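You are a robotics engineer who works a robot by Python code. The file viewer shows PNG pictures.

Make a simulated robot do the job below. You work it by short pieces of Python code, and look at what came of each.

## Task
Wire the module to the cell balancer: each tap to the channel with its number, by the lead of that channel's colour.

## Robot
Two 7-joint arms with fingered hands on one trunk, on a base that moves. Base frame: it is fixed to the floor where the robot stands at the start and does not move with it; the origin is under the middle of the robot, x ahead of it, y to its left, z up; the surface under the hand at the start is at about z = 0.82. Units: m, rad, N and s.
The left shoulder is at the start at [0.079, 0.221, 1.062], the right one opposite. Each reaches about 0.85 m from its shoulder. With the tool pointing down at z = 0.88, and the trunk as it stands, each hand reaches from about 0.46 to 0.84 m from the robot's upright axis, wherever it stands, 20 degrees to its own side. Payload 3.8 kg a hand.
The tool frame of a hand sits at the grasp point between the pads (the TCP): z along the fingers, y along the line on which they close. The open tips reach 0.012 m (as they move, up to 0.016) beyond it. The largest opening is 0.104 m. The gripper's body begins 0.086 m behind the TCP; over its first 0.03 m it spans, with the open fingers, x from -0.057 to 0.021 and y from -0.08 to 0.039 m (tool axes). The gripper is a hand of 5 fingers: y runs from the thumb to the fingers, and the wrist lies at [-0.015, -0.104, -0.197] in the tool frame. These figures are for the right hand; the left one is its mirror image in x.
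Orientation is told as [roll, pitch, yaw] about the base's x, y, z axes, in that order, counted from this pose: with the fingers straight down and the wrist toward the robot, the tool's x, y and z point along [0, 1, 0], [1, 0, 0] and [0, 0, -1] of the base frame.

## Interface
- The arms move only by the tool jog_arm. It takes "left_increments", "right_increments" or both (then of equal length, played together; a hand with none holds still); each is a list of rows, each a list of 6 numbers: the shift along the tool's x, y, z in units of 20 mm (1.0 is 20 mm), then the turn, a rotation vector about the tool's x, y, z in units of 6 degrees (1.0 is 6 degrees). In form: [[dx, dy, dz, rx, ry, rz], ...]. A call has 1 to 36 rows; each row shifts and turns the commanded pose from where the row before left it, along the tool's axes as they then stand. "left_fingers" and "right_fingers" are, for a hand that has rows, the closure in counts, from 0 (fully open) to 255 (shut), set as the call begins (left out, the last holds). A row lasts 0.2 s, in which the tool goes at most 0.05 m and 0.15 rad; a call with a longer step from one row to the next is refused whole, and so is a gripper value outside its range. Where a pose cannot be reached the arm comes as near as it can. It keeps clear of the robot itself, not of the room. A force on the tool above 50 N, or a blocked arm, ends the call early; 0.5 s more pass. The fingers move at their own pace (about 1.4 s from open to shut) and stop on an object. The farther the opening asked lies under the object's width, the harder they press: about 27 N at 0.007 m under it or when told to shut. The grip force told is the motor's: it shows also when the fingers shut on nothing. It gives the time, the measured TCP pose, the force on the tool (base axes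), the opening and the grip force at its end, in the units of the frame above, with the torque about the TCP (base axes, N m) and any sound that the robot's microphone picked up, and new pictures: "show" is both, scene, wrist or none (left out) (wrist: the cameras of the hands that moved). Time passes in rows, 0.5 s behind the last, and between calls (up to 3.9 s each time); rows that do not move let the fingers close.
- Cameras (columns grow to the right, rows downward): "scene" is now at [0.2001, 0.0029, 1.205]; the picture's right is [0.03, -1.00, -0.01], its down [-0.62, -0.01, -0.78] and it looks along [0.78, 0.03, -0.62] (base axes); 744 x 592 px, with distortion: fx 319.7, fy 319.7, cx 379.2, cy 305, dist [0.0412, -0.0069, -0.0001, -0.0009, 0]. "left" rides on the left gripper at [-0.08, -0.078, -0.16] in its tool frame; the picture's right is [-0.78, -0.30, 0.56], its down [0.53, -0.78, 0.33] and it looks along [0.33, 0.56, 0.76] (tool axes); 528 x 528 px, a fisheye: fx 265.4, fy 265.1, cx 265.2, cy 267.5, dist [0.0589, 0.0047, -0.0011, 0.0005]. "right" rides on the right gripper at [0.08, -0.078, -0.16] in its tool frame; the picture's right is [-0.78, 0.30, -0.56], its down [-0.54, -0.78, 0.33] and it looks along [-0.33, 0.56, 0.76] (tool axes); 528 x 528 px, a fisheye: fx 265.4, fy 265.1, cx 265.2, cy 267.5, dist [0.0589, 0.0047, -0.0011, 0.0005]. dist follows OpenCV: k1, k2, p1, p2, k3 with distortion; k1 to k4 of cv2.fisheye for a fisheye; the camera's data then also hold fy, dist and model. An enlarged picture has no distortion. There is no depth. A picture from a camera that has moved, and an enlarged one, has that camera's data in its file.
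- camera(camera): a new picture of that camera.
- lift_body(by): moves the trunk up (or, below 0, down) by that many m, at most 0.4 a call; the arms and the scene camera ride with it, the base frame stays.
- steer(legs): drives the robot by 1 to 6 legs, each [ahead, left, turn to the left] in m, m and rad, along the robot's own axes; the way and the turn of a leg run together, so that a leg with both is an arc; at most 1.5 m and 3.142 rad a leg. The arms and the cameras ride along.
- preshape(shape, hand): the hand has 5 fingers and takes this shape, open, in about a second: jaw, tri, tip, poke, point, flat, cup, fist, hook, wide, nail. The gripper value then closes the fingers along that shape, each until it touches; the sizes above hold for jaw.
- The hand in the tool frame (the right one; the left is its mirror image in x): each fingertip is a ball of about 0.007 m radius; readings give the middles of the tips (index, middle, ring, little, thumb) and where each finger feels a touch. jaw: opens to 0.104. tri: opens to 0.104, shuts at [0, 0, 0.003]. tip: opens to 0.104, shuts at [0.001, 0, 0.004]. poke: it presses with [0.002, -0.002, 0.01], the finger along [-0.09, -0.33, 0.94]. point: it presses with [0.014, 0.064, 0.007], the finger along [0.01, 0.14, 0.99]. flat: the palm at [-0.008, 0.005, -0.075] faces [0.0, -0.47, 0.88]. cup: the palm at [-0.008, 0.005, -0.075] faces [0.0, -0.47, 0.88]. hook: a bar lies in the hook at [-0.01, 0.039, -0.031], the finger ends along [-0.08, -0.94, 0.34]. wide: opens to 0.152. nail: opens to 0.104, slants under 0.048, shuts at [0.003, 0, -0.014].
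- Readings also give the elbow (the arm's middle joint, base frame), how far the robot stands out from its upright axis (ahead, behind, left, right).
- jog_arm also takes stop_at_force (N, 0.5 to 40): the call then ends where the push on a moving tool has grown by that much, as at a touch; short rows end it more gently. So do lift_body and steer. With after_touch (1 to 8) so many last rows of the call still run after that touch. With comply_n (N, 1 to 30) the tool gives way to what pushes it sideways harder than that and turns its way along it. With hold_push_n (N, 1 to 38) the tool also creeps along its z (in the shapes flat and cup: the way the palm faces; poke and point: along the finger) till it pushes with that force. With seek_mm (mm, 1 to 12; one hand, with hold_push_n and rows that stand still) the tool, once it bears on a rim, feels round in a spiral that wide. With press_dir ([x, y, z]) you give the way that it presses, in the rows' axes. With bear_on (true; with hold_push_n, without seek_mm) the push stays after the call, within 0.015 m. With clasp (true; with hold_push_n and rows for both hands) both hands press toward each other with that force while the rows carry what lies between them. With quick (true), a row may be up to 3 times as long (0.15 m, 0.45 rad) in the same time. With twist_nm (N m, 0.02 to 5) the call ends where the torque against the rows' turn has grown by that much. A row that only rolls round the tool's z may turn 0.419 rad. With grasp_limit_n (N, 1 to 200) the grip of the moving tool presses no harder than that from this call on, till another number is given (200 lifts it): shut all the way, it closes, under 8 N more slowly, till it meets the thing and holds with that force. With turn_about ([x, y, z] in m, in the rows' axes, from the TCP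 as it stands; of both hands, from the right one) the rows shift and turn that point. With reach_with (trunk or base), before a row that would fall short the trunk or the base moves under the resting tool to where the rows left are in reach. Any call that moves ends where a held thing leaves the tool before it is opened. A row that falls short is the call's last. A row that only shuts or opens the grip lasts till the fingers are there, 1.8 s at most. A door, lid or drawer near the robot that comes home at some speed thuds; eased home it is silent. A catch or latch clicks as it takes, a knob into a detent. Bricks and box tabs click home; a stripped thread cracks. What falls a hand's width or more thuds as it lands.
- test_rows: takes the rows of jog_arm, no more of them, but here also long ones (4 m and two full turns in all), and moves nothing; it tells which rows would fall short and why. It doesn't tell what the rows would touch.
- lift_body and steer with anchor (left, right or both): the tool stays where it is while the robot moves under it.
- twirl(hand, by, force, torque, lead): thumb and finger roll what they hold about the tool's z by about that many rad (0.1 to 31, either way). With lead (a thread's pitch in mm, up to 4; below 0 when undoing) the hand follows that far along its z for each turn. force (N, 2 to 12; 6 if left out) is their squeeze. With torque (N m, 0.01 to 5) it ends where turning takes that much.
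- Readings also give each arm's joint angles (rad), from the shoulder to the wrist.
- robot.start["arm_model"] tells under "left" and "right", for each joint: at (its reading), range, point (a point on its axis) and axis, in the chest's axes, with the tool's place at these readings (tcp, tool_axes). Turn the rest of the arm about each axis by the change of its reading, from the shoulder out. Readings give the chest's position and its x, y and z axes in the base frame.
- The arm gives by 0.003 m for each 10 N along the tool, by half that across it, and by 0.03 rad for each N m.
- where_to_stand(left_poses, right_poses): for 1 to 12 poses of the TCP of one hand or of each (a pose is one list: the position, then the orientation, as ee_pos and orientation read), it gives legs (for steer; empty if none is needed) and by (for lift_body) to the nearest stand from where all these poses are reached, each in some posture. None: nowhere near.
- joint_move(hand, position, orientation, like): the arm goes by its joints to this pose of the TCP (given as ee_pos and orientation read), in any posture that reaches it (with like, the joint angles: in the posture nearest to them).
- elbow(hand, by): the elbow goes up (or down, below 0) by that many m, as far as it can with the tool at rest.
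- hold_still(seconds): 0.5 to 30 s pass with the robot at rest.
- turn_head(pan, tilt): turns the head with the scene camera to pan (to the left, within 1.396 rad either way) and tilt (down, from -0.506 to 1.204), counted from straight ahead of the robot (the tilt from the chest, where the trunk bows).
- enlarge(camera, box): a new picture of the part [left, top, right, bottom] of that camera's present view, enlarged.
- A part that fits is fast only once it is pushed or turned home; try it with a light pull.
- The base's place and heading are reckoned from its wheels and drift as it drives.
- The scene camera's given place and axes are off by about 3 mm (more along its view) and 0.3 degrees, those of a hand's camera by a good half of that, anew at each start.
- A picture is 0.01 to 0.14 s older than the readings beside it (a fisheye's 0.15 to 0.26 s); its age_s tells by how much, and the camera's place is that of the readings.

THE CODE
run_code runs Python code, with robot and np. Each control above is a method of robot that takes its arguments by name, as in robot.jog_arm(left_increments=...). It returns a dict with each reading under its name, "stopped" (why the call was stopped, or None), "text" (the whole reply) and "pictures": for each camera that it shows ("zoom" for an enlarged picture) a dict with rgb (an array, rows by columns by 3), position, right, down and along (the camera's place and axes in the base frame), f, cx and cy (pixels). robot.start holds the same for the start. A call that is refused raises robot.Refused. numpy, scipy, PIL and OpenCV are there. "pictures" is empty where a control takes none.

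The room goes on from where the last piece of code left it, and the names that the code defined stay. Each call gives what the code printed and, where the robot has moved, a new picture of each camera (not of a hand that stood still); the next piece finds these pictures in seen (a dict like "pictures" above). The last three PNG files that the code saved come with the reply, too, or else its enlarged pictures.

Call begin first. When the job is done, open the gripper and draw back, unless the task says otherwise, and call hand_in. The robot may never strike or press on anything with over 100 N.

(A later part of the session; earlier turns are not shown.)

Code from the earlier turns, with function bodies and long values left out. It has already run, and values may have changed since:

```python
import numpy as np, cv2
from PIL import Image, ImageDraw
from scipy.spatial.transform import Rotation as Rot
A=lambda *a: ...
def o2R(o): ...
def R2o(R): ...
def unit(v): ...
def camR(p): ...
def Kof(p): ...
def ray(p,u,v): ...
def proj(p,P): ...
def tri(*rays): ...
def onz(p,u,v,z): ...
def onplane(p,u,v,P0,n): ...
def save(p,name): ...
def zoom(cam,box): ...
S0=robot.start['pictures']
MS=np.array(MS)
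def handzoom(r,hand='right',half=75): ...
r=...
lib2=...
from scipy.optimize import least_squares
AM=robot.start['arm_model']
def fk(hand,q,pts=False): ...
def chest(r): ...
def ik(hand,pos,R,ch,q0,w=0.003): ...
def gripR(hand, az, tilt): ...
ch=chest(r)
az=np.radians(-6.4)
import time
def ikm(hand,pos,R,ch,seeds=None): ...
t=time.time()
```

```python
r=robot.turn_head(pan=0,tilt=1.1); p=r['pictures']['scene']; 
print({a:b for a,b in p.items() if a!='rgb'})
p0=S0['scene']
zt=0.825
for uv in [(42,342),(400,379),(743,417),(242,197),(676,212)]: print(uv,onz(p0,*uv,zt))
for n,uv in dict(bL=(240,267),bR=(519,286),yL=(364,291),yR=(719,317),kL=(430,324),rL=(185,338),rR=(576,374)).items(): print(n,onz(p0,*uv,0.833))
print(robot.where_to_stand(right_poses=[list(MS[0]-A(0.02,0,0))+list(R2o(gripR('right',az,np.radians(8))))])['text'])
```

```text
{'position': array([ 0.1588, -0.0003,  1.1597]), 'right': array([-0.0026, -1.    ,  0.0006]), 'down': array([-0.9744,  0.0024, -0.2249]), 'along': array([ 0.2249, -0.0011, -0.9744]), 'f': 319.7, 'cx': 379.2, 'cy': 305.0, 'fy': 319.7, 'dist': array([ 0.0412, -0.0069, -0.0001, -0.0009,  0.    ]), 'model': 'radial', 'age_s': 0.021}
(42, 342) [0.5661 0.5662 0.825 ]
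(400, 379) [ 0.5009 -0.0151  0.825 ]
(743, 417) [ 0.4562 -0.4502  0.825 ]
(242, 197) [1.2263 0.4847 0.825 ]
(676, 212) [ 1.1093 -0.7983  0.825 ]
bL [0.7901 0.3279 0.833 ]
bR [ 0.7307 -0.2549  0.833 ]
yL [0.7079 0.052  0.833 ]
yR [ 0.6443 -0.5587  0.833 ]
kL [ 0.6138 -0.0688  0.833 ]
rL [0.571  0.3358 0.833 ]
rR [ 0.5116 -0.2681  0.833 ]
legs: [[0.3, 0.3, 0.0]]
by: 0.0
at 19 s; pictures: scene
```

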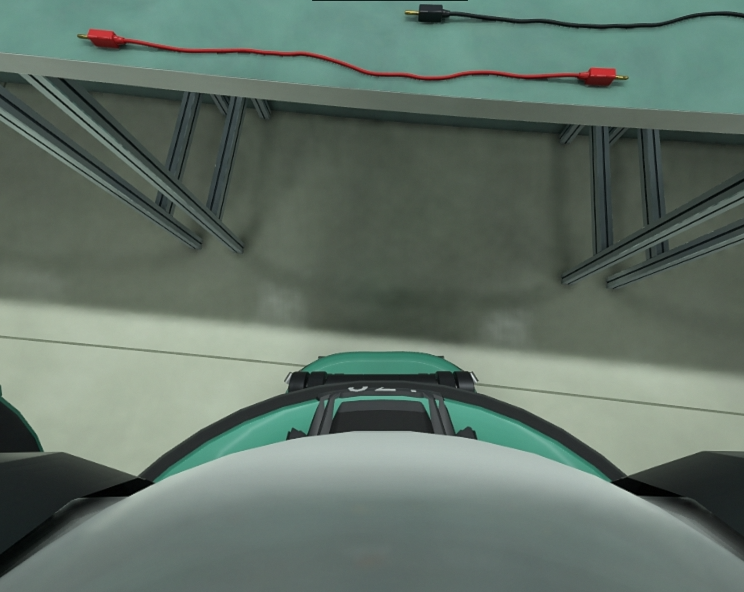

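```python
def revR(hand,az,tilt,roll=0):
    R=gripR(hand,az,tilt)@np.diag([-1,-1,1.])
    d=A(np.cos(az),np.sin(az),0)
    return Rot.from_rotvec(d*roll*(-1 if hand=='right' else 1)).as_matrix()@R   # roll>0 lifts the thumb side
print(revR('right',0,np.radians(42),0.2), revR('left',0,np.radians(42),0.2))
seeds=[[1.2,1.0,-0.5,1.5,1.2,-1.5,1.0],[1.0,0.8,-0.8,1.3,1.5,-0.8,-1.0],[1.2,0.5,-0.5,1.2,-1.5,1.2,2.0]]
T=np.radians(42)
for name,pos,azz in [('pick',(0.73,-0.255),-96),('pick',(0.63,-0.15),-96),('pick',(0.55,-0.45),-96),('pick',(0.5,-0.27),-96),('pick',(0.42,-0.27),-96),('pick',(0.45,-0.55),-96),('pick',(0.6,-0.05),-96),
    ('ins',(0.84,-0.25),-6),('ins',(0.75,-0.25),-6),('ins',(0.75,-0.1),-6),('ins',(0.7,0),-6),('ins',(0.7,-0.3),-6)]:
    z=0.835 if name=='pick' else 0.885
    q,e,mg,el=ikm('right',A(*pos,z),revR('right',np.radians(azz),T),ch,seeds)
    print(name,pos,q.round(2),round(e,4),round(mg,2),el.round(2))
```

```text
[[-0.7431  0.      0.6691]
 [-0.1329  0.9801 -0.1476]
 [-0.6558 -0.1987 -0.7283]] [[ 0.7431  0.      0.6691]
 [-0.1329 -0.9801  0.1476]
 [ 0.6558 -0.1987 -0.7283]]
pick (0.73, -0.255) [ 1.61  0.36 -1.41  1.01  0.42 -1.47  0.55] 0.0 0.53 [ 0.36 -0.3   1.01]
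pick (0.63, -0.15) [ 1.84  0.33 -1.8   1.44  0.75 -1.72  0.98] 0.0001 0.29 [ 0.37 -0.29  1.06]
pick (0.55, -0.45) [ 1.34  1.29 -1.24  1.96  0.46 -1.46  0.6 ] 0.0 0.55 [ 0.18 -0.49  1.02]
pick (0.5, -0.27) [ 1.94  0.89 -1.93  2.16  0.69 -1.81  1.12] 0.0 0.2 [ 0.28 -0.43  1.08]
pick (0.42, -0.27) [ 2.05  0.96 -2.07  2.44  0.73 -1.92  1.3 ] 0.0001 0.07 [ 0.27 -0.45  1.09]
pick (0.45, -0.55) [ 0.78  1.84 -0.88  2.15  0.55 -1.07  0.74] 0.0 0.36 [ 0.07 -0.51  1.12]
pick (0.6, -0.05) [ 1.94  0.03 -1.94  1.3   0.98 -1.74  1.13] 0.0 0.27 [ 0.37 -0.2   1.09]
ins (0.84, -0.25) [ 1.69  0.24 -0.62  0.2   1.43 -1.01 -2.06] 0.0125 0.16 [ 0.37 -0.28  1.05]
ins (0.75, -0.25) [ 1.56  0.8  -1.19  1.16 -1.34  0.84  1.57] 0.0 1.12 [ 0.3  -0.41  1.02]
ins (0.75, -0.1) [ 1.42  0.5  -0.96  1.24  1.27 -0.9  -1.2 ] 0.0 0.9 [ 0.33 -0.34  0.97]
ins (0.7, 0) [ 1.45  0.44 -1.11  1.44  1.05 -0.88 -0.8 ] 0.0 0.84 [ 0.34 -0.32  0.98]
ins (0.7, -0.3) [ 1.15  0.87 -0.6   1.37  1.54 -1.06 -1.56] 0.0 0.95 [ 0.25 -0.43  0.96]
at 19 s; pictures: none, as the robot has not moved
```

```python
lib3 = r'''
ST={}
def upd(r):
    ST.update({k:v for k,v in r.items() if k!='pictures'}); return r
def pose(hand): return np.array(ST[hand+'_ee_pos'],float),o2R(ST[hand+'_orientation'])
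def rows_between(p0,Ra,p1,Rb,step=0.025,astep=0.1,smooth=True):
    w=Rot.from_matrix(Ra.T@Rb).as_rotvec(); d=p1-p0
    n=max(np.linalg.norm(d)/step,np.linalg.norm(w)/astep)
    n=int(max(1,np.ceil(n*(1.5 if smooth and n>1.5 else 1))))
    s=np.linspace(0,1,n+1)
    if smooth and n>2: s=3*s**2-2*s**3
    rows=[]
    for a,b in zip(s[:-1],s[1:]):
        R=Ra@Rot.from_rotvec(w*a).as_matrix()
        rows.append(list(R.T@d*(b-a)/0.02)+list(w*(b-a)/np.radians(6)))
    return [[float(x) for x in r] for r in rows]
def brief(hand,r=None):
    r=r or ST
    print(hand,'pos',r[hand+'_ee_pos'],'o',r[hand+'_orientation'],'F',r[hand+'_wrist_force'],'T',r[hand+'_torque'],'open',r[hand+'_opening'],'grip',r[hand+'_grip_force'],'stop',r.get('stopped'))
def extra(r):
    skip=('clock','left_','right_','trunk travel','robot x','stands out','chest ','head pan')
    L=[l for l in r['text'].split('\n') if not l.startswith(skip) or 'touch' in l or 'mean' in l]
    if L: print('  >>',' | '.join(L))
def jog(hand,rows,fingers=None,**kw):
    a={hand+'_increments':rows}
    if fingers is not None: a[hand+'_fingers']=int(fingers)
    r=upd(robot.jog_arm(**a,**kw)); extra(r); return r
def move(hand,pos=None,R=None,step=0.025,astep=0.1,fingers=None,check=True,**kw):
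    p0,Ra=pose(hand); pos=p0 if pos is None else np.array(pos,float); R=Ra if R is None else R
    rows=rows_between(p0,Ra,pos,R,step,astep)
    for i in range(0,len(rows),36):
        if check and len(rows)>4:
            t=robot.test_rows(**{hand+'_increments':rows[i:i+36]})['text']
            if 'short' in t and 'no row' not in t.lower() and 'none' not in t.lower(): print('TEST:',t); raise RuntimeError('would fall short')
        r=jog(hand,rows[i:i+36],fingers,**kw)
        if r['stopped']: break
    p,Rn=pose(hand); print('  moved',hand,p,'err mm',((p-pos)*1000).round(1),'deg',np.degrees(Rot.from_matrix(Rn@R.T).as_rotvec()).round(1),'F',r[hand+'_wrist_force'],r['stopped'] or '')
    return r
def shift(hand,d,step=0.02,fingers=None,still=0,**kw):
    p0,Ra=pose(hand); rows=rows_between(p0,Ra,p0+np.array(d,float),Ra,step,smooth=False)+[[0]*6]*still
    r=jog(hand,rows,fingers,**kw); brief(hand); return r
def grip(hand,c,n=2,**kw):
    r=jog(hand,[[0]*6]*n,c,**kw); brief(hand); print('  tips',r[hand+'_fingertips'][0],r[hand+'_fingertips'][4]); return r
def cam(c): return robot.camera(camera=c)['pictures'][c]
def zoomat(c,P,half=40,p=None):
    p=p or cam(c); u,v=proj(p,P); H,W=p['rgb'].shape[:2]; hx=half*W/H
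    u=np.clip(u,hx,W-hx); v=np.clip(v,half,H-half)
    return zoom(c,[u-hx,v-half,u+hx,v+half])
def revR(hand,az,tilt,roll=0):
    R=gripR(hand,az,tilt)@np.diag([-1,-1,1.])
    d=A(np.cos(az),np.sin(az),0)
    return Rot.from_rotvec(d*roll*(-1 if hand=='right' else 1)).as_matrix()@R
'''
open('lib3.py','w').write(lib3); exec(lib3)
upd(robot.preshape(shape='tip',hand='right')); upd(robot.preshape(shape='tip',hand='left'))
r=upd(robot.steer(legs=[[0.10,-0.06,-0.107]])); print(r['text'])
r=upd(robot.turn_head(pan=0,tilt=0.5))
print(robot.test_rows(right_increments=[[0,0,1,0,0,0]])['text'])
```

```text
clock: 23.3
left_ee_pos: [0.6397, -0.0483, 1.1091]
left_orientation: [-0.001, 0.001, -0.106]
left_wrist_force: [0.2, -0.3, 0.0]
left_torque: [0.0, 0.01, 0.03]
left_opening: 0.1039
left_grip_force: 0.0
left_shape: tip
left_fingertips: [[-0.0004, 0.0579, 0.0017], [0.0101, -0.0042, -0.0472], [0.0253, -0.0068, -0.0541], [0.0358, -0.0077, -0.0617], [0.0001, -0.0604, 0.002]]
left_joint angles: [1.843, 0.435, -0.857, 1.724, 1.028, -2.009, 0.962]
left_elbow: [0.4793, 0.2214, 1.0867]
right_ee_pos: [0.5088, -0.4961, 1.1135]
right_orientation: [0.0, 0.001, -0.109]
right_wrist_force: [0.6, 0.9, 0.1]
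right_torque: [0.03, 0.01, -0.01]
right_opening: 0.0925
right_grip_force: 0.1
right_shape: tip
right_fingertips: [[-0.0001, 0.0575, 0.0024], [-0.0095, -0.0048, -0.0464], [-0.0263, -0.0071, -0.0552], [-0.0361, -0.0079, -0.0624], [-0.0003, -0.059, 0.002]]
right_joint angles: [0.496, 1.813, 0.372, 1.901, 1.772, -1.468, 0.41]
right_elbow: [0.1279, -0.5706, 1.1485]
trunk travel left (down, up): [-0.15, 0.306]
robot x, y, heading: [0.0949, -0.0627, -0.106]
stands out: [0.606, 0.363, 0.399, 0.573]
chest position: [0.1363, -0.0688, 1.0721]
chest axes: [[0.9643, -0.1034, -0.2439], [0.1068, 0.9943, 0.0007], [0.2424, -0.0267, 0.9698]]
head pan, tilt: [-0.002, 1.1]
every row is in reach
right fingertips at the last pose, as now bent (base frame): [[0.565, -0.5, 1.092], [0.503, -0.502, 1.141], [0.498, -0.518, 1.149], [0.496, -0.529, 1.156], [0.449, -0.488, 1.093]]
at 25 s; pictures: scene, right, left
```

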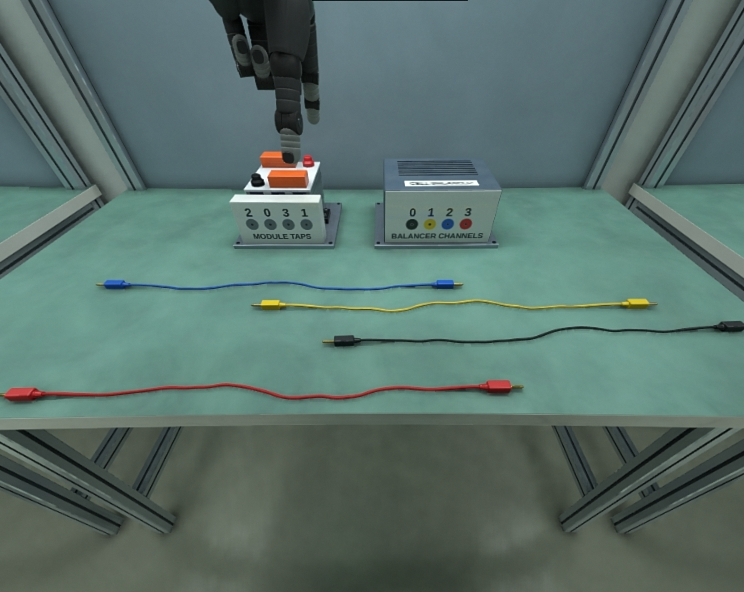

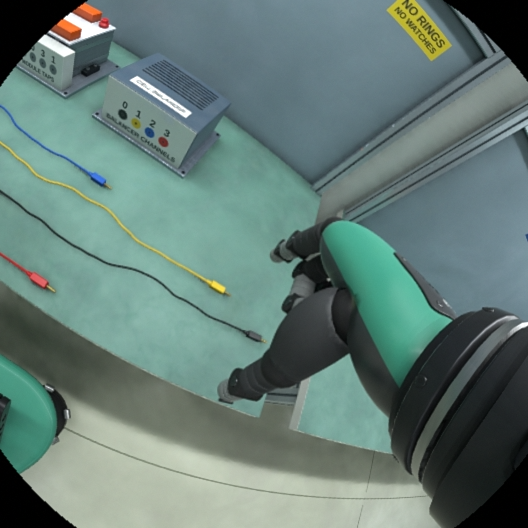

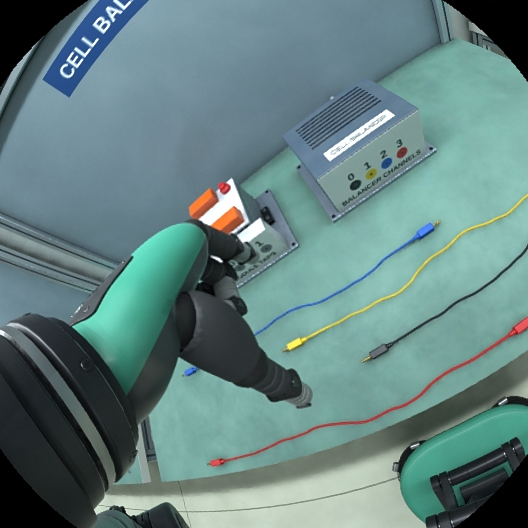

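```python
lib3=lib3.replace("if 'short' in t and 'no row' not in t.lower() and 'none' not in t.lower():","if 'every row is in reach' not in t:").replace("ST={}\n","ST=globals().get('ST',{})\n")
open('lib3.py','w').write(lib3); exec(lib3)
P=onz(seen['scene'],445,285,0.833); print(P)
Za=zoomat('scene',P,22,seen['scene']); Zb=zoomat('left',P,22,seen['left']); Zc=zoomat('right',P,22,seen['right'])
```

```text
[ 0.7261 -0.2509  0.833 ]
at 28 s; pictures: 044_zoom.png, 045_zoom.png, 046_zoom.png
```

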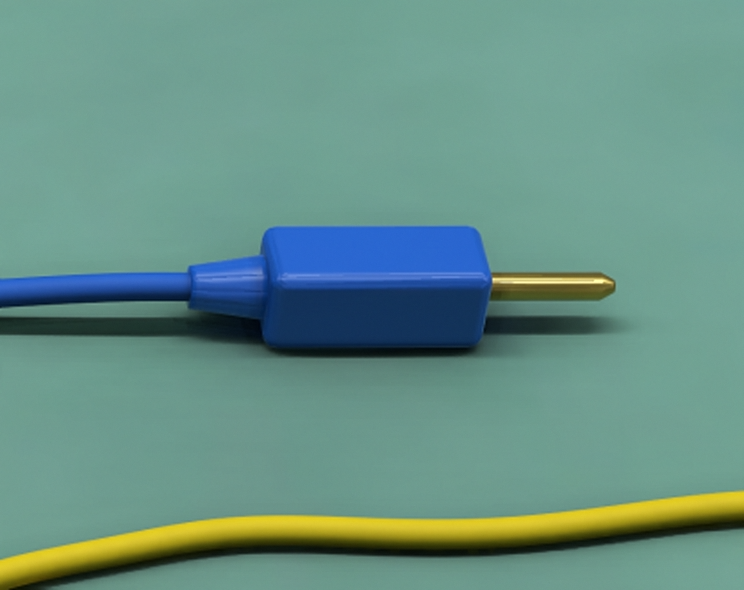

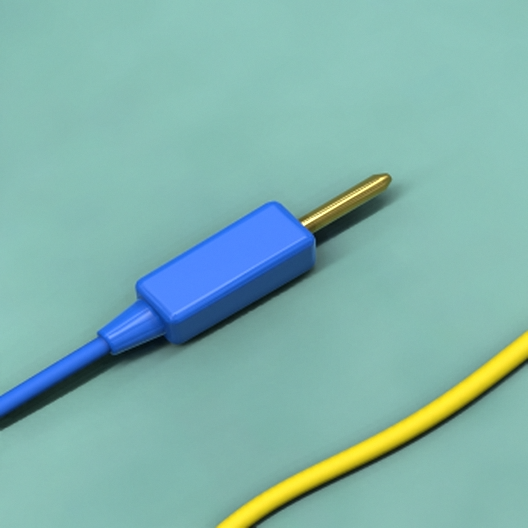

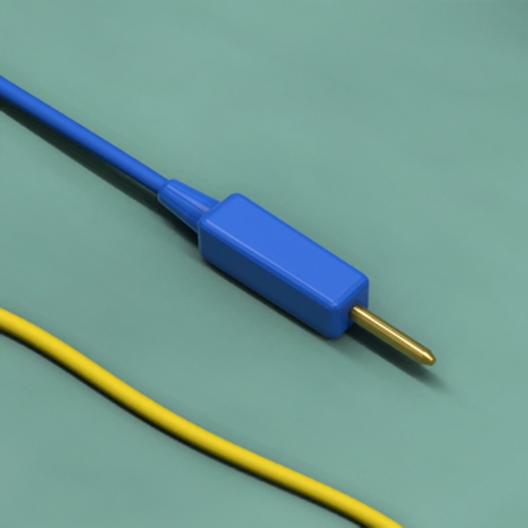

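```python
F={}
for n,a,b,c in [('tip',(616,286),(390,178),(436,362)),('rel',(190,287),(104,342),(166,192)),
  ('RF',(270,229),(139,283),(236,195)),('FF',(476,228),(275,203),(367,277)),('FN',(486,277),(311,237),(333,305)),('RN',(275,277),(172,318),(202,223))]:
    X,e=tri(ray(Za,*a),ray(Zb,*b),ray(Zc,*c)); F[n]=X; print(n,X,e, tri(ray(Zb,*b),ray(Zc,*c)))
d=F['tip']-F['rel']; print(np.linalg.norm(d),np.degrees(np.arctan2(d[1],d[0])))
print(np.linalg.norm(F['RF']-F['FF']),np.linalg.norm(F['RN']-F['FN']),np.linalg.norm(F['RF']-F['RN']),np.linalg.norm(F['FF']-F['FN']))
move('left',[0.62,0.2,1.08])
T=np.radians(42)
move('right',[0.62,-0.27,1.0],revR('right',np.radians(-96.2),T),fingers=215)
print(ST['right_joint angles'],ST['right_elbow'],ST['chest position'])
Zh=zoomat('scene',pose('right')[0]+A(0,0.04,0.04),80)
```

```text
tip [ 0.725  -0.282   0.8335] [0.0023 0.0018 0.0012] (array([ 0.7262, -0.2809,  0.8323]), array([0.0008, 0.0008]))
rel [ 0.7312 -0.2248  0.8331] [0.002  0.0015 0.0005] (array([ 0.7323, -0.2237,  0.8318]), array([0., 0.]))
RF [ 0.735  -0.2362  0.8391] [0.0018 0.0014 0.0006] (array([ 0.7361, -0.2352,  0.8378]), array([0.0003, 0.0003]))
FF [ 0.7321 -0.2637  0.8394] [0.0022 0.0017 0.001 ] (array([ 0.7333, -0.2627,  0.8383]), array([0.0007, 0.0007]))
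FN [ 0.7219 -0.2625  0.8392] [0.002  0.0014 0.0008] (array([ 0.7228, -0.2616,  0.8384]), array([0.0004, 0.0004]))
RN [ 0.7251 -0.235   0.8385] [0.0014 0.0011 0.0003] (array([ 0.726 , -0.2342,  0.8374]), array([0.0002, 0.0002]))
0.05752838101160199 -96.23066801883088
0.027676988516393834 0.027698284399346452 0.009961593978846708 0.010318970054853816
  >> left joints allow a turn about the tool's z of: [1.745, -2.094]
  moved left [0.6202 0.2006 1.0806] err mm [0.2 0.6 0.6] deg [0. 0. 0.] F [0.2, 0.9, 0.7] 
TEST: right hand would fall short: row 15, 16, 17 (row 15: joint 2 at its end (1 is at the shoulder); short by 0.005 m and 0.017 rad; another posture of the arm reaches the last pose; with reach_with the robot looks for a place from which the rows are in reach)
right fingertips at the last pose, as now bent (base frame): [[0.677, -0.278, 0.998], [0.619, -0.245, 1.04], [0.615, -0.252, 1.057], [0.614, -0.255, 1.07], [0.561, -0.265, 0.998]]
Traceback (most recent call last):
  File "code13", line 10, in <module>
    move('right',[0.62,-0.27,1.0],revR('right',np.radians(-96.2),T),fingers=215)
    ~~~~^^^^^^^^^^^^^^^^^^^^^^^^^^^^^^^^^^^^^^^^^^^^^^^^^^^^^^^^^^^^^^^^^^^^^^^^
RuntimeError: would fall short
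at 33 s; pictures: scene, left
```

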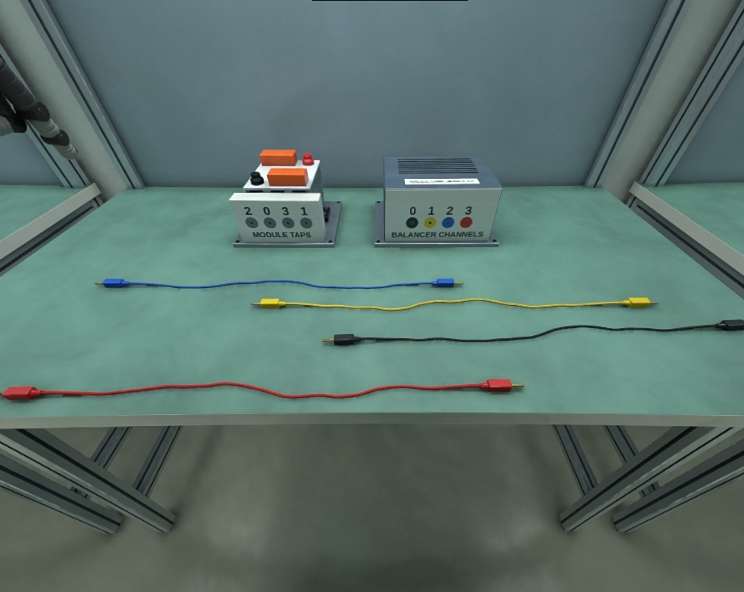

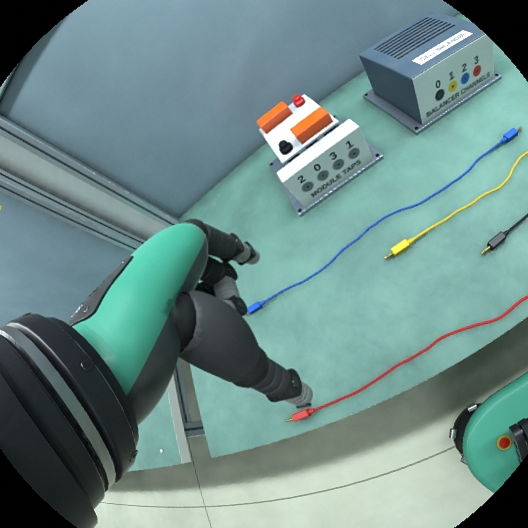

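```python
ch=chest(ST)
Rp=revR('right',np.radians(-96.2),T)
q,e,mg,el=ik('right',A(0.66,-0.33,1.04),Rp,ch,A(1.7,0.6,-1.4,1.5,0.6,-1.6,0.8)); print(q,e,mg,el)
r=upd(robot.joint_move(hand='right',position=[0.66,-0.33,1.04],orientation=list(R2o(Rp)),like=list(q))); extra(r); brief('right')
print(ST['right_joint angles'],ST['right_elbow'],ST['chest position'])
grip('right',222)
Zh=zoomat('scene',pose('right')[0]+A(0,0.03,0.04),70)
```

```text
[ 2.3581  0.5914 -1.8268  1.7236  1.0947 -1.7516  0.7317] 3.145704053593463e-05 0.2555700221154571 [ 0.3607 -0.4533  1.1858]
right pos [0.6621, -0.3312, 1.0387] o [-0.733, 0.003, -0.108] F [-0.5, 0.2, -0.6] T [0.02, 0.03, -0.02] open 0.0925 grip 0.1 stop None
[2.288, 0.6, -1.749, 1.721, 1.038, -1.794, 0.709] [0.3635, -0.4576, 1.1723] [0.1372, -0.068, 1.0705]
  >> left_mean force: [0.1, -0.09, -0.06] | right_mean force: [0.01, 0.14, 0.09] | right joints allow a turn about the tool's z of: [1.396, -1.92]
right pos [0.6605, -0.3298, 1.0384] o [-0.734, 0.001, -0.106] F [0.5, 0.9, 0.5] T [0.0, -0.01, -0.02] open 0.0113 grip 0.1 stop None
  tips [0.0012, 0.0124, 0.004] [-0.0006, -0.0122, 0.0029]
at 42 s; pictures: scene, right, 054_zoom.png
```

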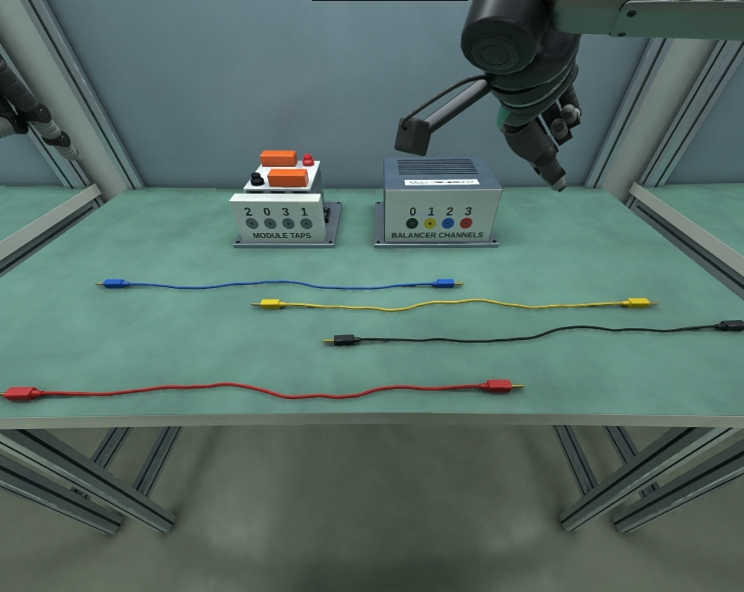

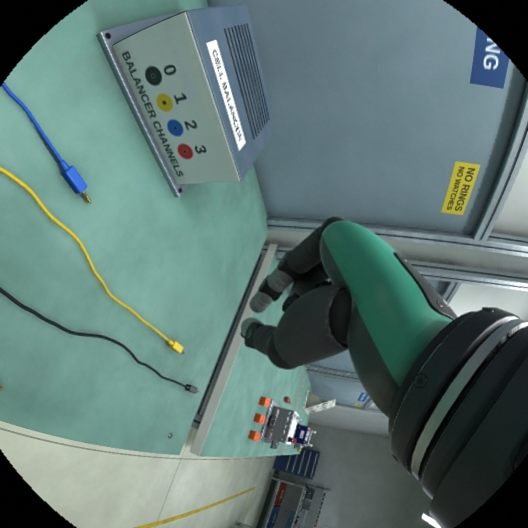

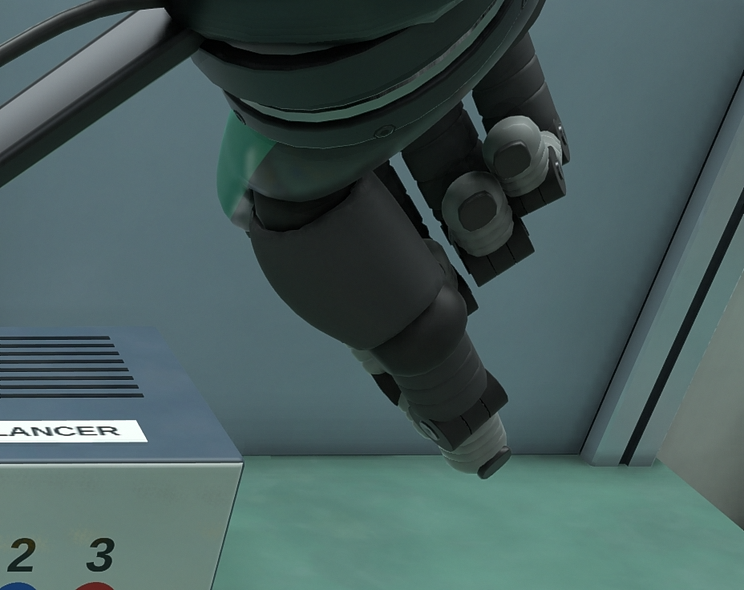

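```python
p,R=pose('right')
dd=A(np.cos(np.radians(-96.2)),np.sin(np.radians(-96.2)),0)
for uv in [(535,250),(568,190),(480,285)]:
    X=onplane(Zh,*uv,p+R@A(0,0.03,0),R[:,1]); print(R.T@(X-p),'ahead',(X-p)@dd,'up',(X-p)[2])
GO={'right':A(0.0004,0,0.0036),'left':A(-0.0004,0,0.0036)}
tipB=A(0.726,-0.2812,0.8328)
Gt=tipB-dd*(0.018+0.019); print(Gt)
def tcp_for(hand,G,R): return np.array(G)-R@GO[hand]
move('right',tcp_for('right',Gt+A(-0.02,0,0.12),Rp),Rp,fingers=180)
move('right',tcp_for('right',Gt+A(0,0,0.028),Rp),Rp,step=0.02)
brief('right'); print(ST['right_fingertips'],ST['right_joint angles'])
Za=zoomat('scene',Gt+A(0,0,0.012),30); Zc=zoomat('right',Gt+A(0,0,0.012),55)
```

```text
[-0.0479  0.03   -0.0128] ahead 0.026924110220593777 up 0.04162297317278707
[-0.0604  0.03   -0.0222] ahead 0.029884883573520853 up 0.05694988862732697
[-0.0327  0.03   -0.014 ] ahead 0.014788978369642998 up 0.032289806194538695
[ 0.73   -0.2444  0.8328]
  >> right joints allow a turn about the tool's z of: [1.222, -1.745]
  moved right [ 0.7097 -0.2423  0.9568] err mm [-0.5  0.   1.1] deg [-0.   0.1  0.1] F [-1.0, 0.0, 0.6] 
  >> right joints allow a turn about the tool's z of: [1.222, -1.571]
  moved right [ 0.7315 -0.2418  0.8646] err mm [1.3 0.5 0.9] deg [-0.  -0.1  0. ] F [0.3, -0.7, 0.3] 
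right pos [0.7315, -0.2418, 0.8646] o [-0.733, -0.001, -0.108] F [0.3, -0.7, 0.3] T [-0.01, -0.03, 0.04] open 0.0292 grip 0.1 stop None
[[0.0009, 0.0219, 0.0039], [-0.0095, -0.0048, -0.0464], [-0.0263, -0.0071, -0.0552], [-0.0361, -0.0079, -0.0624], [-0.0011, -0.0229, 0.0028]] [1.957, 0.213, -1.895, 1.335, 0.881, -1.602, 0.923]
at 46 s; pictures: scene, right, 061_zoom.png, 063_zoom.png
```

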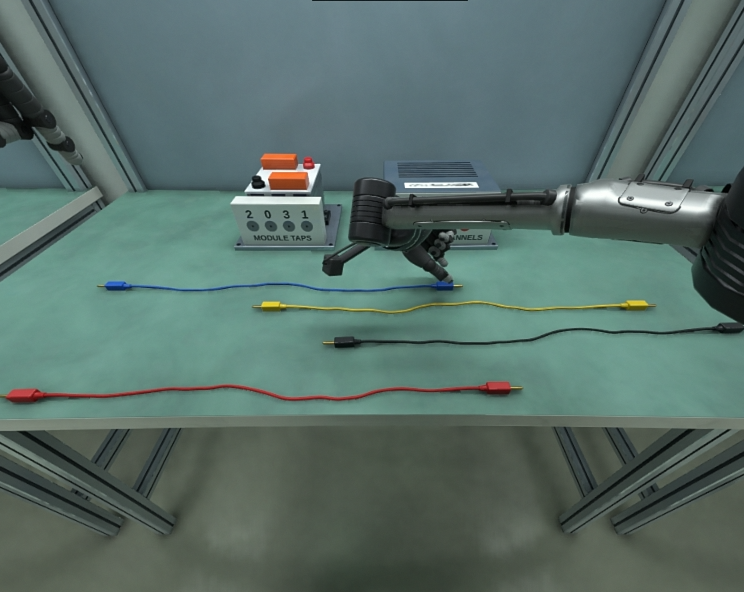

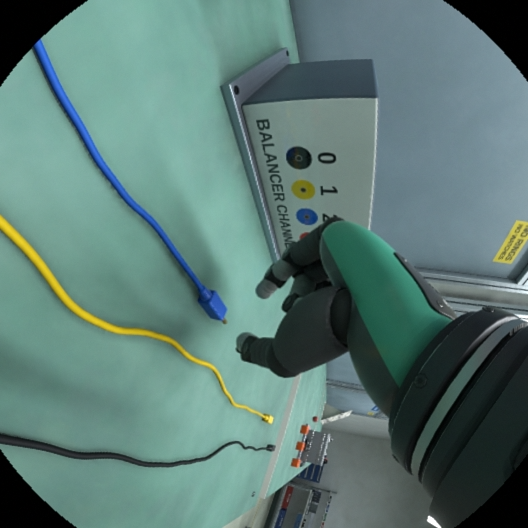

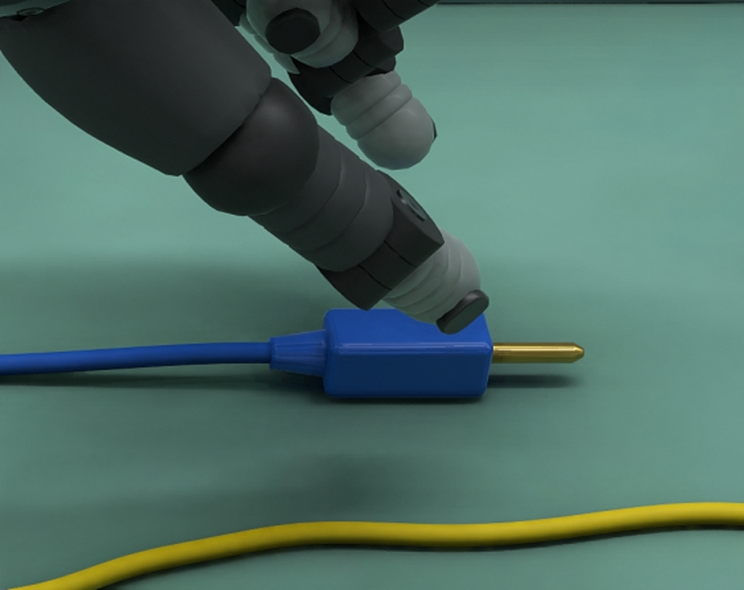

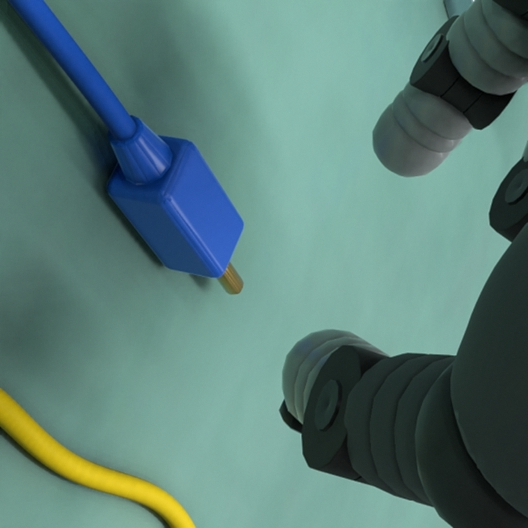

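```python
c=seen['scene']['position']; G=A(0.68,-0.24,1.0)
v=G-c; a2=np.arctan2(v[1],v[0])-np.pi/2; print(np.degrees(a2))
R2=revR('right',a2,T); d2=A(np.cos(a2),np.sin(a2),0)
shift('right',[0,0,0.06])
move('right',tcp_for('right',G,R2),R2)
p,R=pose('right'); Gn=p+R@GO['right']
Zh=zoomat('scene',Gn+A(0,0,0.04),50)
im=Image.fromarray(Zh['rgb']); dr=ImageDraw.Draw(im)
for a,col in [(0,'red'),(0.01,'yellow'),(0.02,'cyan')]:
    uv=proj(Zh,[Gn+d2*a+A(0,0,-0.02),Gn+d2*a+A(0,0,0.1)]); dr.line([tuple(uv[0]),tuple(uv[1])],fill=col)
im.save('a.png')
```

```text
-111.75829182066565
  >> right joints allow a turn about the tool's z of: [1.222, -1.571]
right pos [0.73, -0.2423, 0.9243] o [-0.73, -0.001, -0.114] F [-0.6, 0.0, -0.4] T [-0.01, -0.01, 0.03] open 0.0292 grip 0.1 stop None
  >> right joints allow a turn about the tool's z of: [0.873, -1.745]
  moved right [ 0.6805 -0.239   1.0015] err mm [-0.3 -1.  -1.4] deg [-0.1 -0.1  0.1] F [0.3, -0.3, -0.7]
at 49 s; pictures: scene, right, a.png
```

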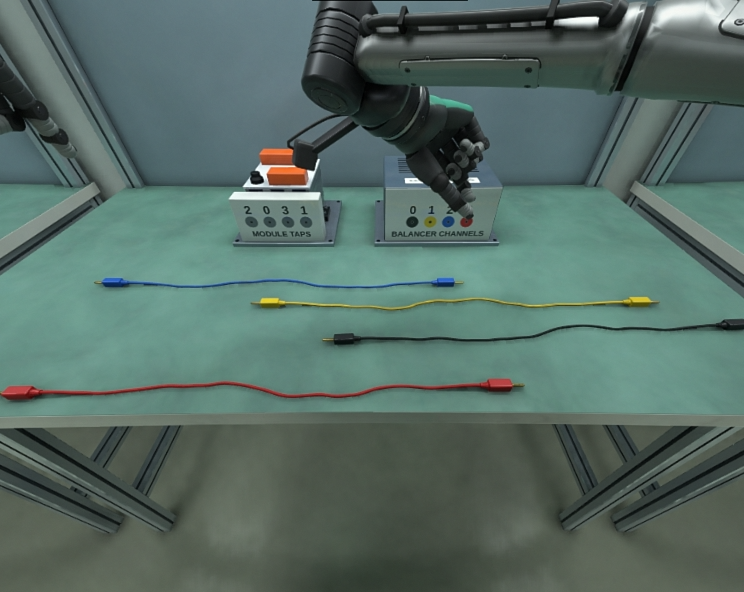

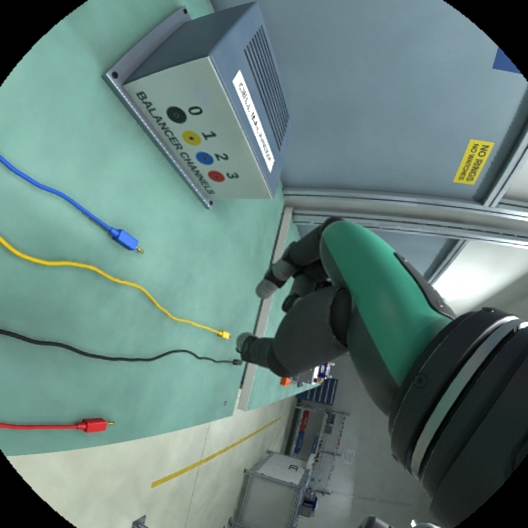

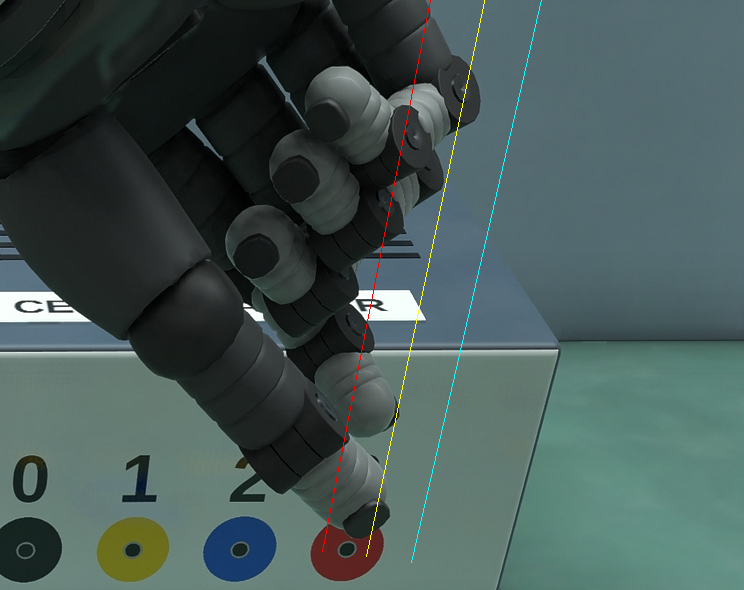

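```python
print(tri(ray(Zc,237,291),ray(Za,585,351)),tri(ray(Zc,124,130),ray(Za,272,353)))
print(onz(Zc,237,291,0.8328),onz(Zc,124,130,0.8328))
move('right',tcp_for('right',Gt+A(0,0,0.06),Rp),Rp)
move('right',tcp_for('right',Gt+A(0,0,0.010),Rp),Rp,step=0.015)
p,R=pose('right'); e=tcp_for('right',Gt,Rp)-p; print(e)
r=shift('right',[e[0],e[1],-0.004],step=0.004)
r=shift('right',[0,0,-0.012],step=0.002,stop_at_force=3)
p,R=pose('right'); print('G',p+R@GO['right']); print(r['text'])
Za=zoomat('scene',Gt+A(0,0,0.005),24); Zc=zoomat('right',Gt,50)
```

```text
(array([ 0.7355, -0.2896,  0.8203]), array([0.0028, 0.0028])) (array([ 0.7419, -0.2302,  0.82  ]), array([0.0026, 0.0026]))
[ 0.7261 -0.2603  0.8328] [ 0.7317 -0.2084  0.8328]
  >> right joints allow a turn about the tool's z of: [1.222, -1.571]
  moved right [ 0.73   -0.2413  0.8976] err mm [-0.2  1.   1.9] deg [-0.2  0.  -0.2] F [0.1, 0.6, 0.4] 
  >> right joints allow a turn about the tool's z of: [1.222, -1.571]
  moved right [ 0.7303 -0.2422  0.8457] err mm [ 0.1  0.1 -0. ] deg [ 0.3 -0.1  0.3] F [-0.2, 0.5, -0.6] 
[-0.0001 -0.0001 -0.01  ]
  >> right joints allow a turn about the tool's z of: [1.222, -1.571]
right pos [0.7325, -0.2432, 0.8418] o [-0.727, -0.001, -0.104] F [-0.1, -0.2, -0.1] T [-0.03, -0.01, 0.02] open 0.0292 grip 0.1 stop None
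  >> right_touch: [[0.0025, 0.0252, 0.0119], -, -, -, [0.0028, -0.0273, 0.0123]] | right joints allow a turn about the tool's z of: [1.047, -1.571]
right pos [0.7308, -0.2432, 0.8317] o [-0.727, -0.003, -0.104] F [-0.5, -0.3, 2.4] T [0.0, -0.02, 0.03] open 0.0294 grip 0.0 stop None
G [ 0.7306 -0.2453  0.8287]
clock: 55.8
left_ee_pos: [0.6213, 0.2014, 1.0811]
left_orientation: [-0.001, -0.001, -0.106]
left_wrist_force: [0.0, 0.2, 0.3]
left_torque: [0.04, 0.01, -0.02]
left_opening: 0.1039
left_grip_force: 0.1
left_shape: tip
left_fingertips: [[-0.0004, 0.0579, 0.0017], [0.0101, -0.0042, -0.0472], [0.0253, -0.0068, -0.0541], [0.0358, -0.0077, -0.0617], [0.0001, -0.0604, 0.002]]
left_joint angles: [1.901, 1.307, -0.988, 1.96, 1.456, -1.658, 0.607]
left_elbow: [0.3254, 0.4091, 1.0874]
right_ee_pos: [0.7308, -0.2432, 0.8317]
right_orientation: [-0.727, -0.003, -0.104]
right_wrist_force: [-0.5, -0.3, 2.4]
right_torque: [0.0, -0.02, 0.03]
right_opening: 0.0294
right_grip_force: 0.0
right_shape: tip
right_fingertips: [[0.0009, 0.0219, 0.0039], [-0.0095, -0.0048, -0.0464], [-0.0263, -0.0071, -0.0552], [-0.0361, -0.0079, -0.0624], [-0.0011, -0.0229, 0.0028]]
right_touch: [[0.0025, 0.0252, 0.0119], -, -, -, [0.0028, -0.0273, 0.0123]]
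right_joint angles: [1.929, 0.202, -1.948, 1.326, 0.871, -1.555, 0.976]
right_elbow: [0.4357, -0.3579, 1.0841]
right joints allow a turn about the tool's z of: [1.047, -1.571]
trunk travel left (down, up): [-0.15, 0.306]
robot x, y, heading: [0.0946, -0.0625, -0.106]
stands out: [0.698, 0.363, 0.568, 0.352]
chest position: [0.1365, -0.0686, 1.071]
chest axes: [[0.9645, -0.1034, -0.2431], [0.1066, 0.9943, -0.0002], [0.2417, -0.0257, 0.97]]
head pan, tilt: [0.0, 0.499]
at 56 s; pictures: scene, right, 078_zoom.png, 080_zoom.png
```

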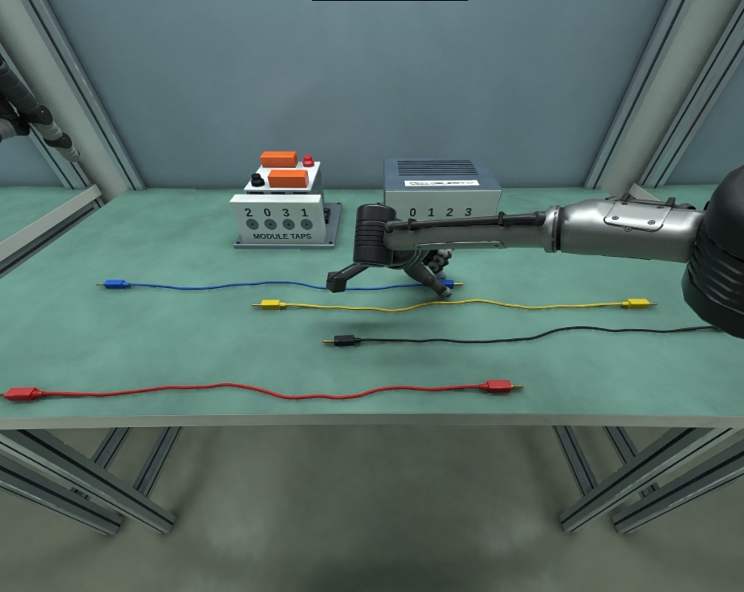

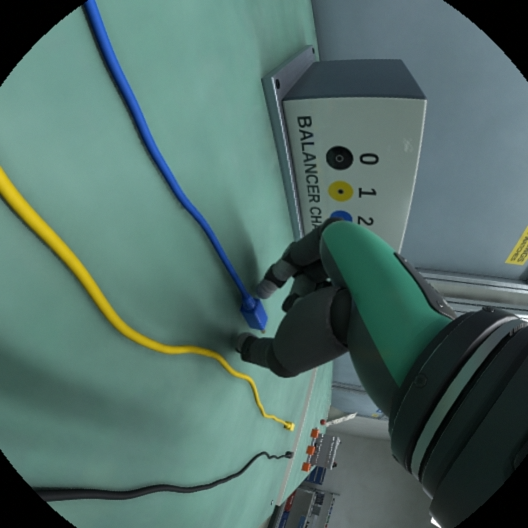

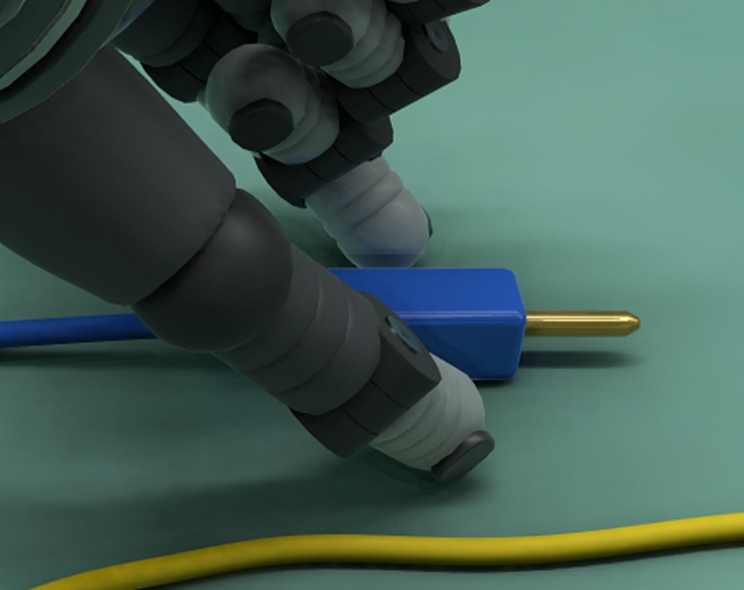

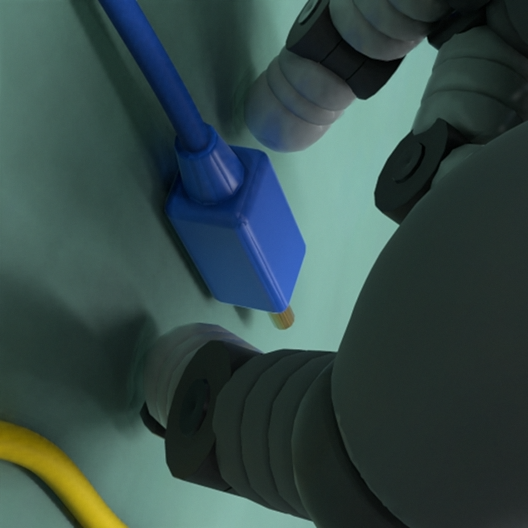

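```python
shift('right',A(0.003,0,0.001)-dd*0.001,still=1)
r=grip('right',255,n=5); 
p,R=pose('right'); print('G',p+R@GO['right'])
Za=zoomat('scene',p,24); Zc=zoomat('right',p,50)
```

```text
>> right_touch: [[0.0034, 0.0239, 0.0124], -, -, -, [0.0026, -0.0272, 0.0115]] | right joints allow a turn about the tool's z of: [1.047, -1.571]
right pos [0.7341, -0.2427, 0.831] o [-0.729, -0.001, -0.104] F [0.1, 0.0, 2.1] T [-0.04, 0.03, -0.01] open 0.03 grip 0.0 stop None
  >> left_mean force: [-0.11, 0.0, 0.14] | right_mean force: [0.42, -0.17, 2.16] | right_touch: [[0.0008, 0.0082, 0.0054], -, -, -, [0.0, -0.0064, 0.0028]] | right joints allow a turn about the tool's z of: [1.047, -1.571]
right pos [0.7344, -0.2422, 0.8315] o [-0.727, -0.003, -0.104] F [1.2, -0.3, 3.2] T [-0.02, -0.04, 0.02] open 0.0046 grip 27.2 stop None
  tips [0.0008, 0.0113, 0.0042] [-0.0003, -0.0097, 0.0033]
G [ 0.7342 -0.2443  0.8285]
at 58 s; pictures: scene, right, 085_zoom.png, 087_zoom.png
```

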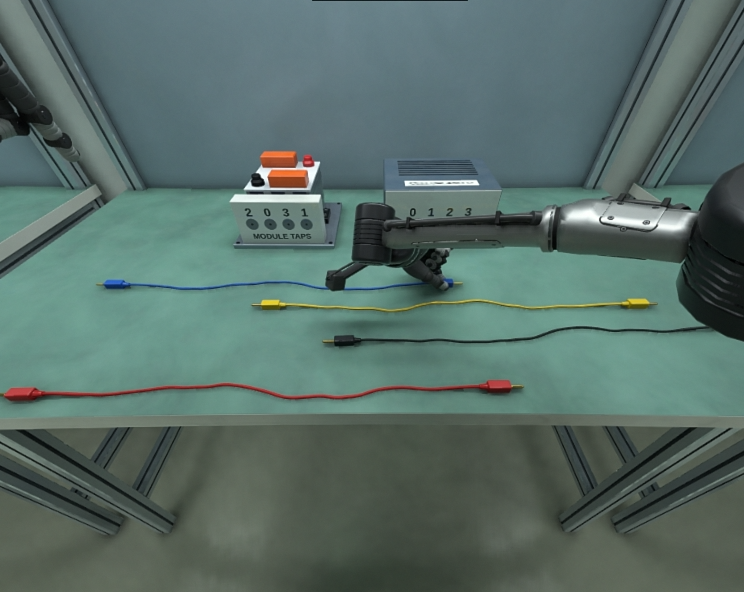

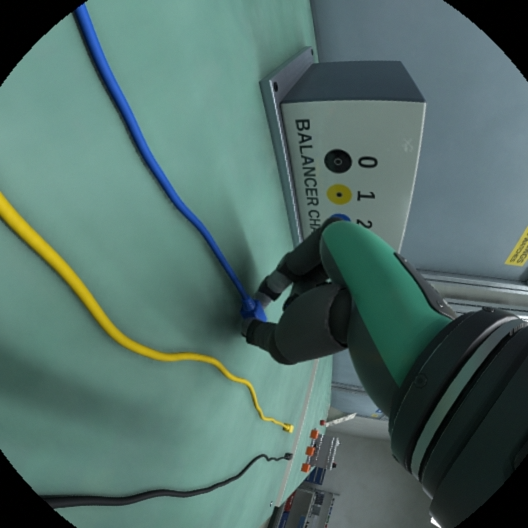

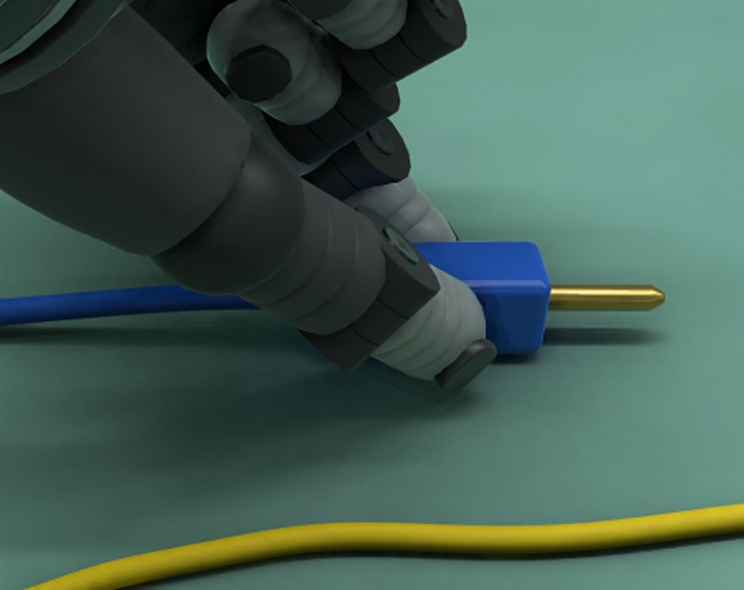

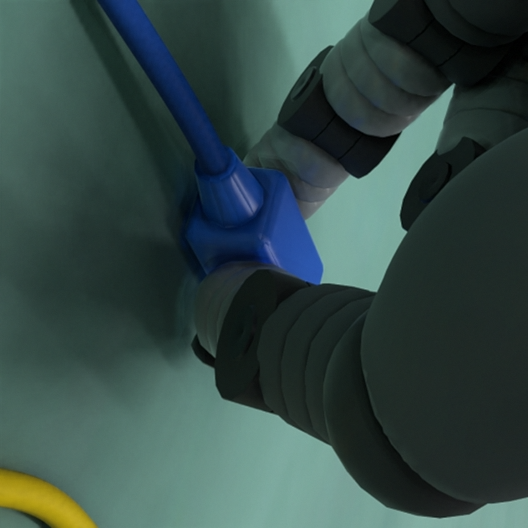

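```python
Zc0=Zc
shift('right',[0,0,0.016],step=0.004)
shift('right',A(0,0,0.05)-dd*0.008,step=0.01,still=2)
p,R=pose('right'); print('G',p+R@GO['right'],ST['right_fingertips'])
Za=zoomat('scene',p,24); Zc=zoomat('right',p,50)
```

```text
>> right_touch: [[0.0009, 0.0077, 0.0037], -, -, -, [0.0005, -0.0066, 0.0028]] | right joints allow a turn about the tool's z of: [1.047, -1.571]
right pos [0.7341, -0.2423, 0.8463] o [-0.727, -0.001, -0.104] F [0.5, 1.1, -0.6] T [-0.02, -0.02, 0.0] open 0.0055 grip 12.4 stop None
  >> left_mean force: [-0.03, 0.0, 0.16] | right_mean force: [-0.38, 0.08, -0.24] | right_touch: [[0.0006, 0.007, 0.0037], -, -, -, [-0.0002, -0.0061, 0.0025]] | right joints allow a turn about the tool's z of: [1.222, -1.571]
right pos [0.7355, -0.2353, 0.8974] o [-0.727, -0.001, -0.104] F [0.2, 0.2, -0.9] T [-0.01, -0.01, 0.03] open 0.0055 grip 12.1 stop None
G [ 0.7353 -0.2374  0.8944] [[0.0008, 0.0113, 0.0042], [-0.0078, -0.0022, -0.0588], [-0.0256, -0.005, -0.0655], [-0.0381, -0.0062, -0.071], [-0.0002, -0.0109, 0.0032]]
at 61 s; pictures: scene, right, 092_zoom.png, 094_zoom.png
```

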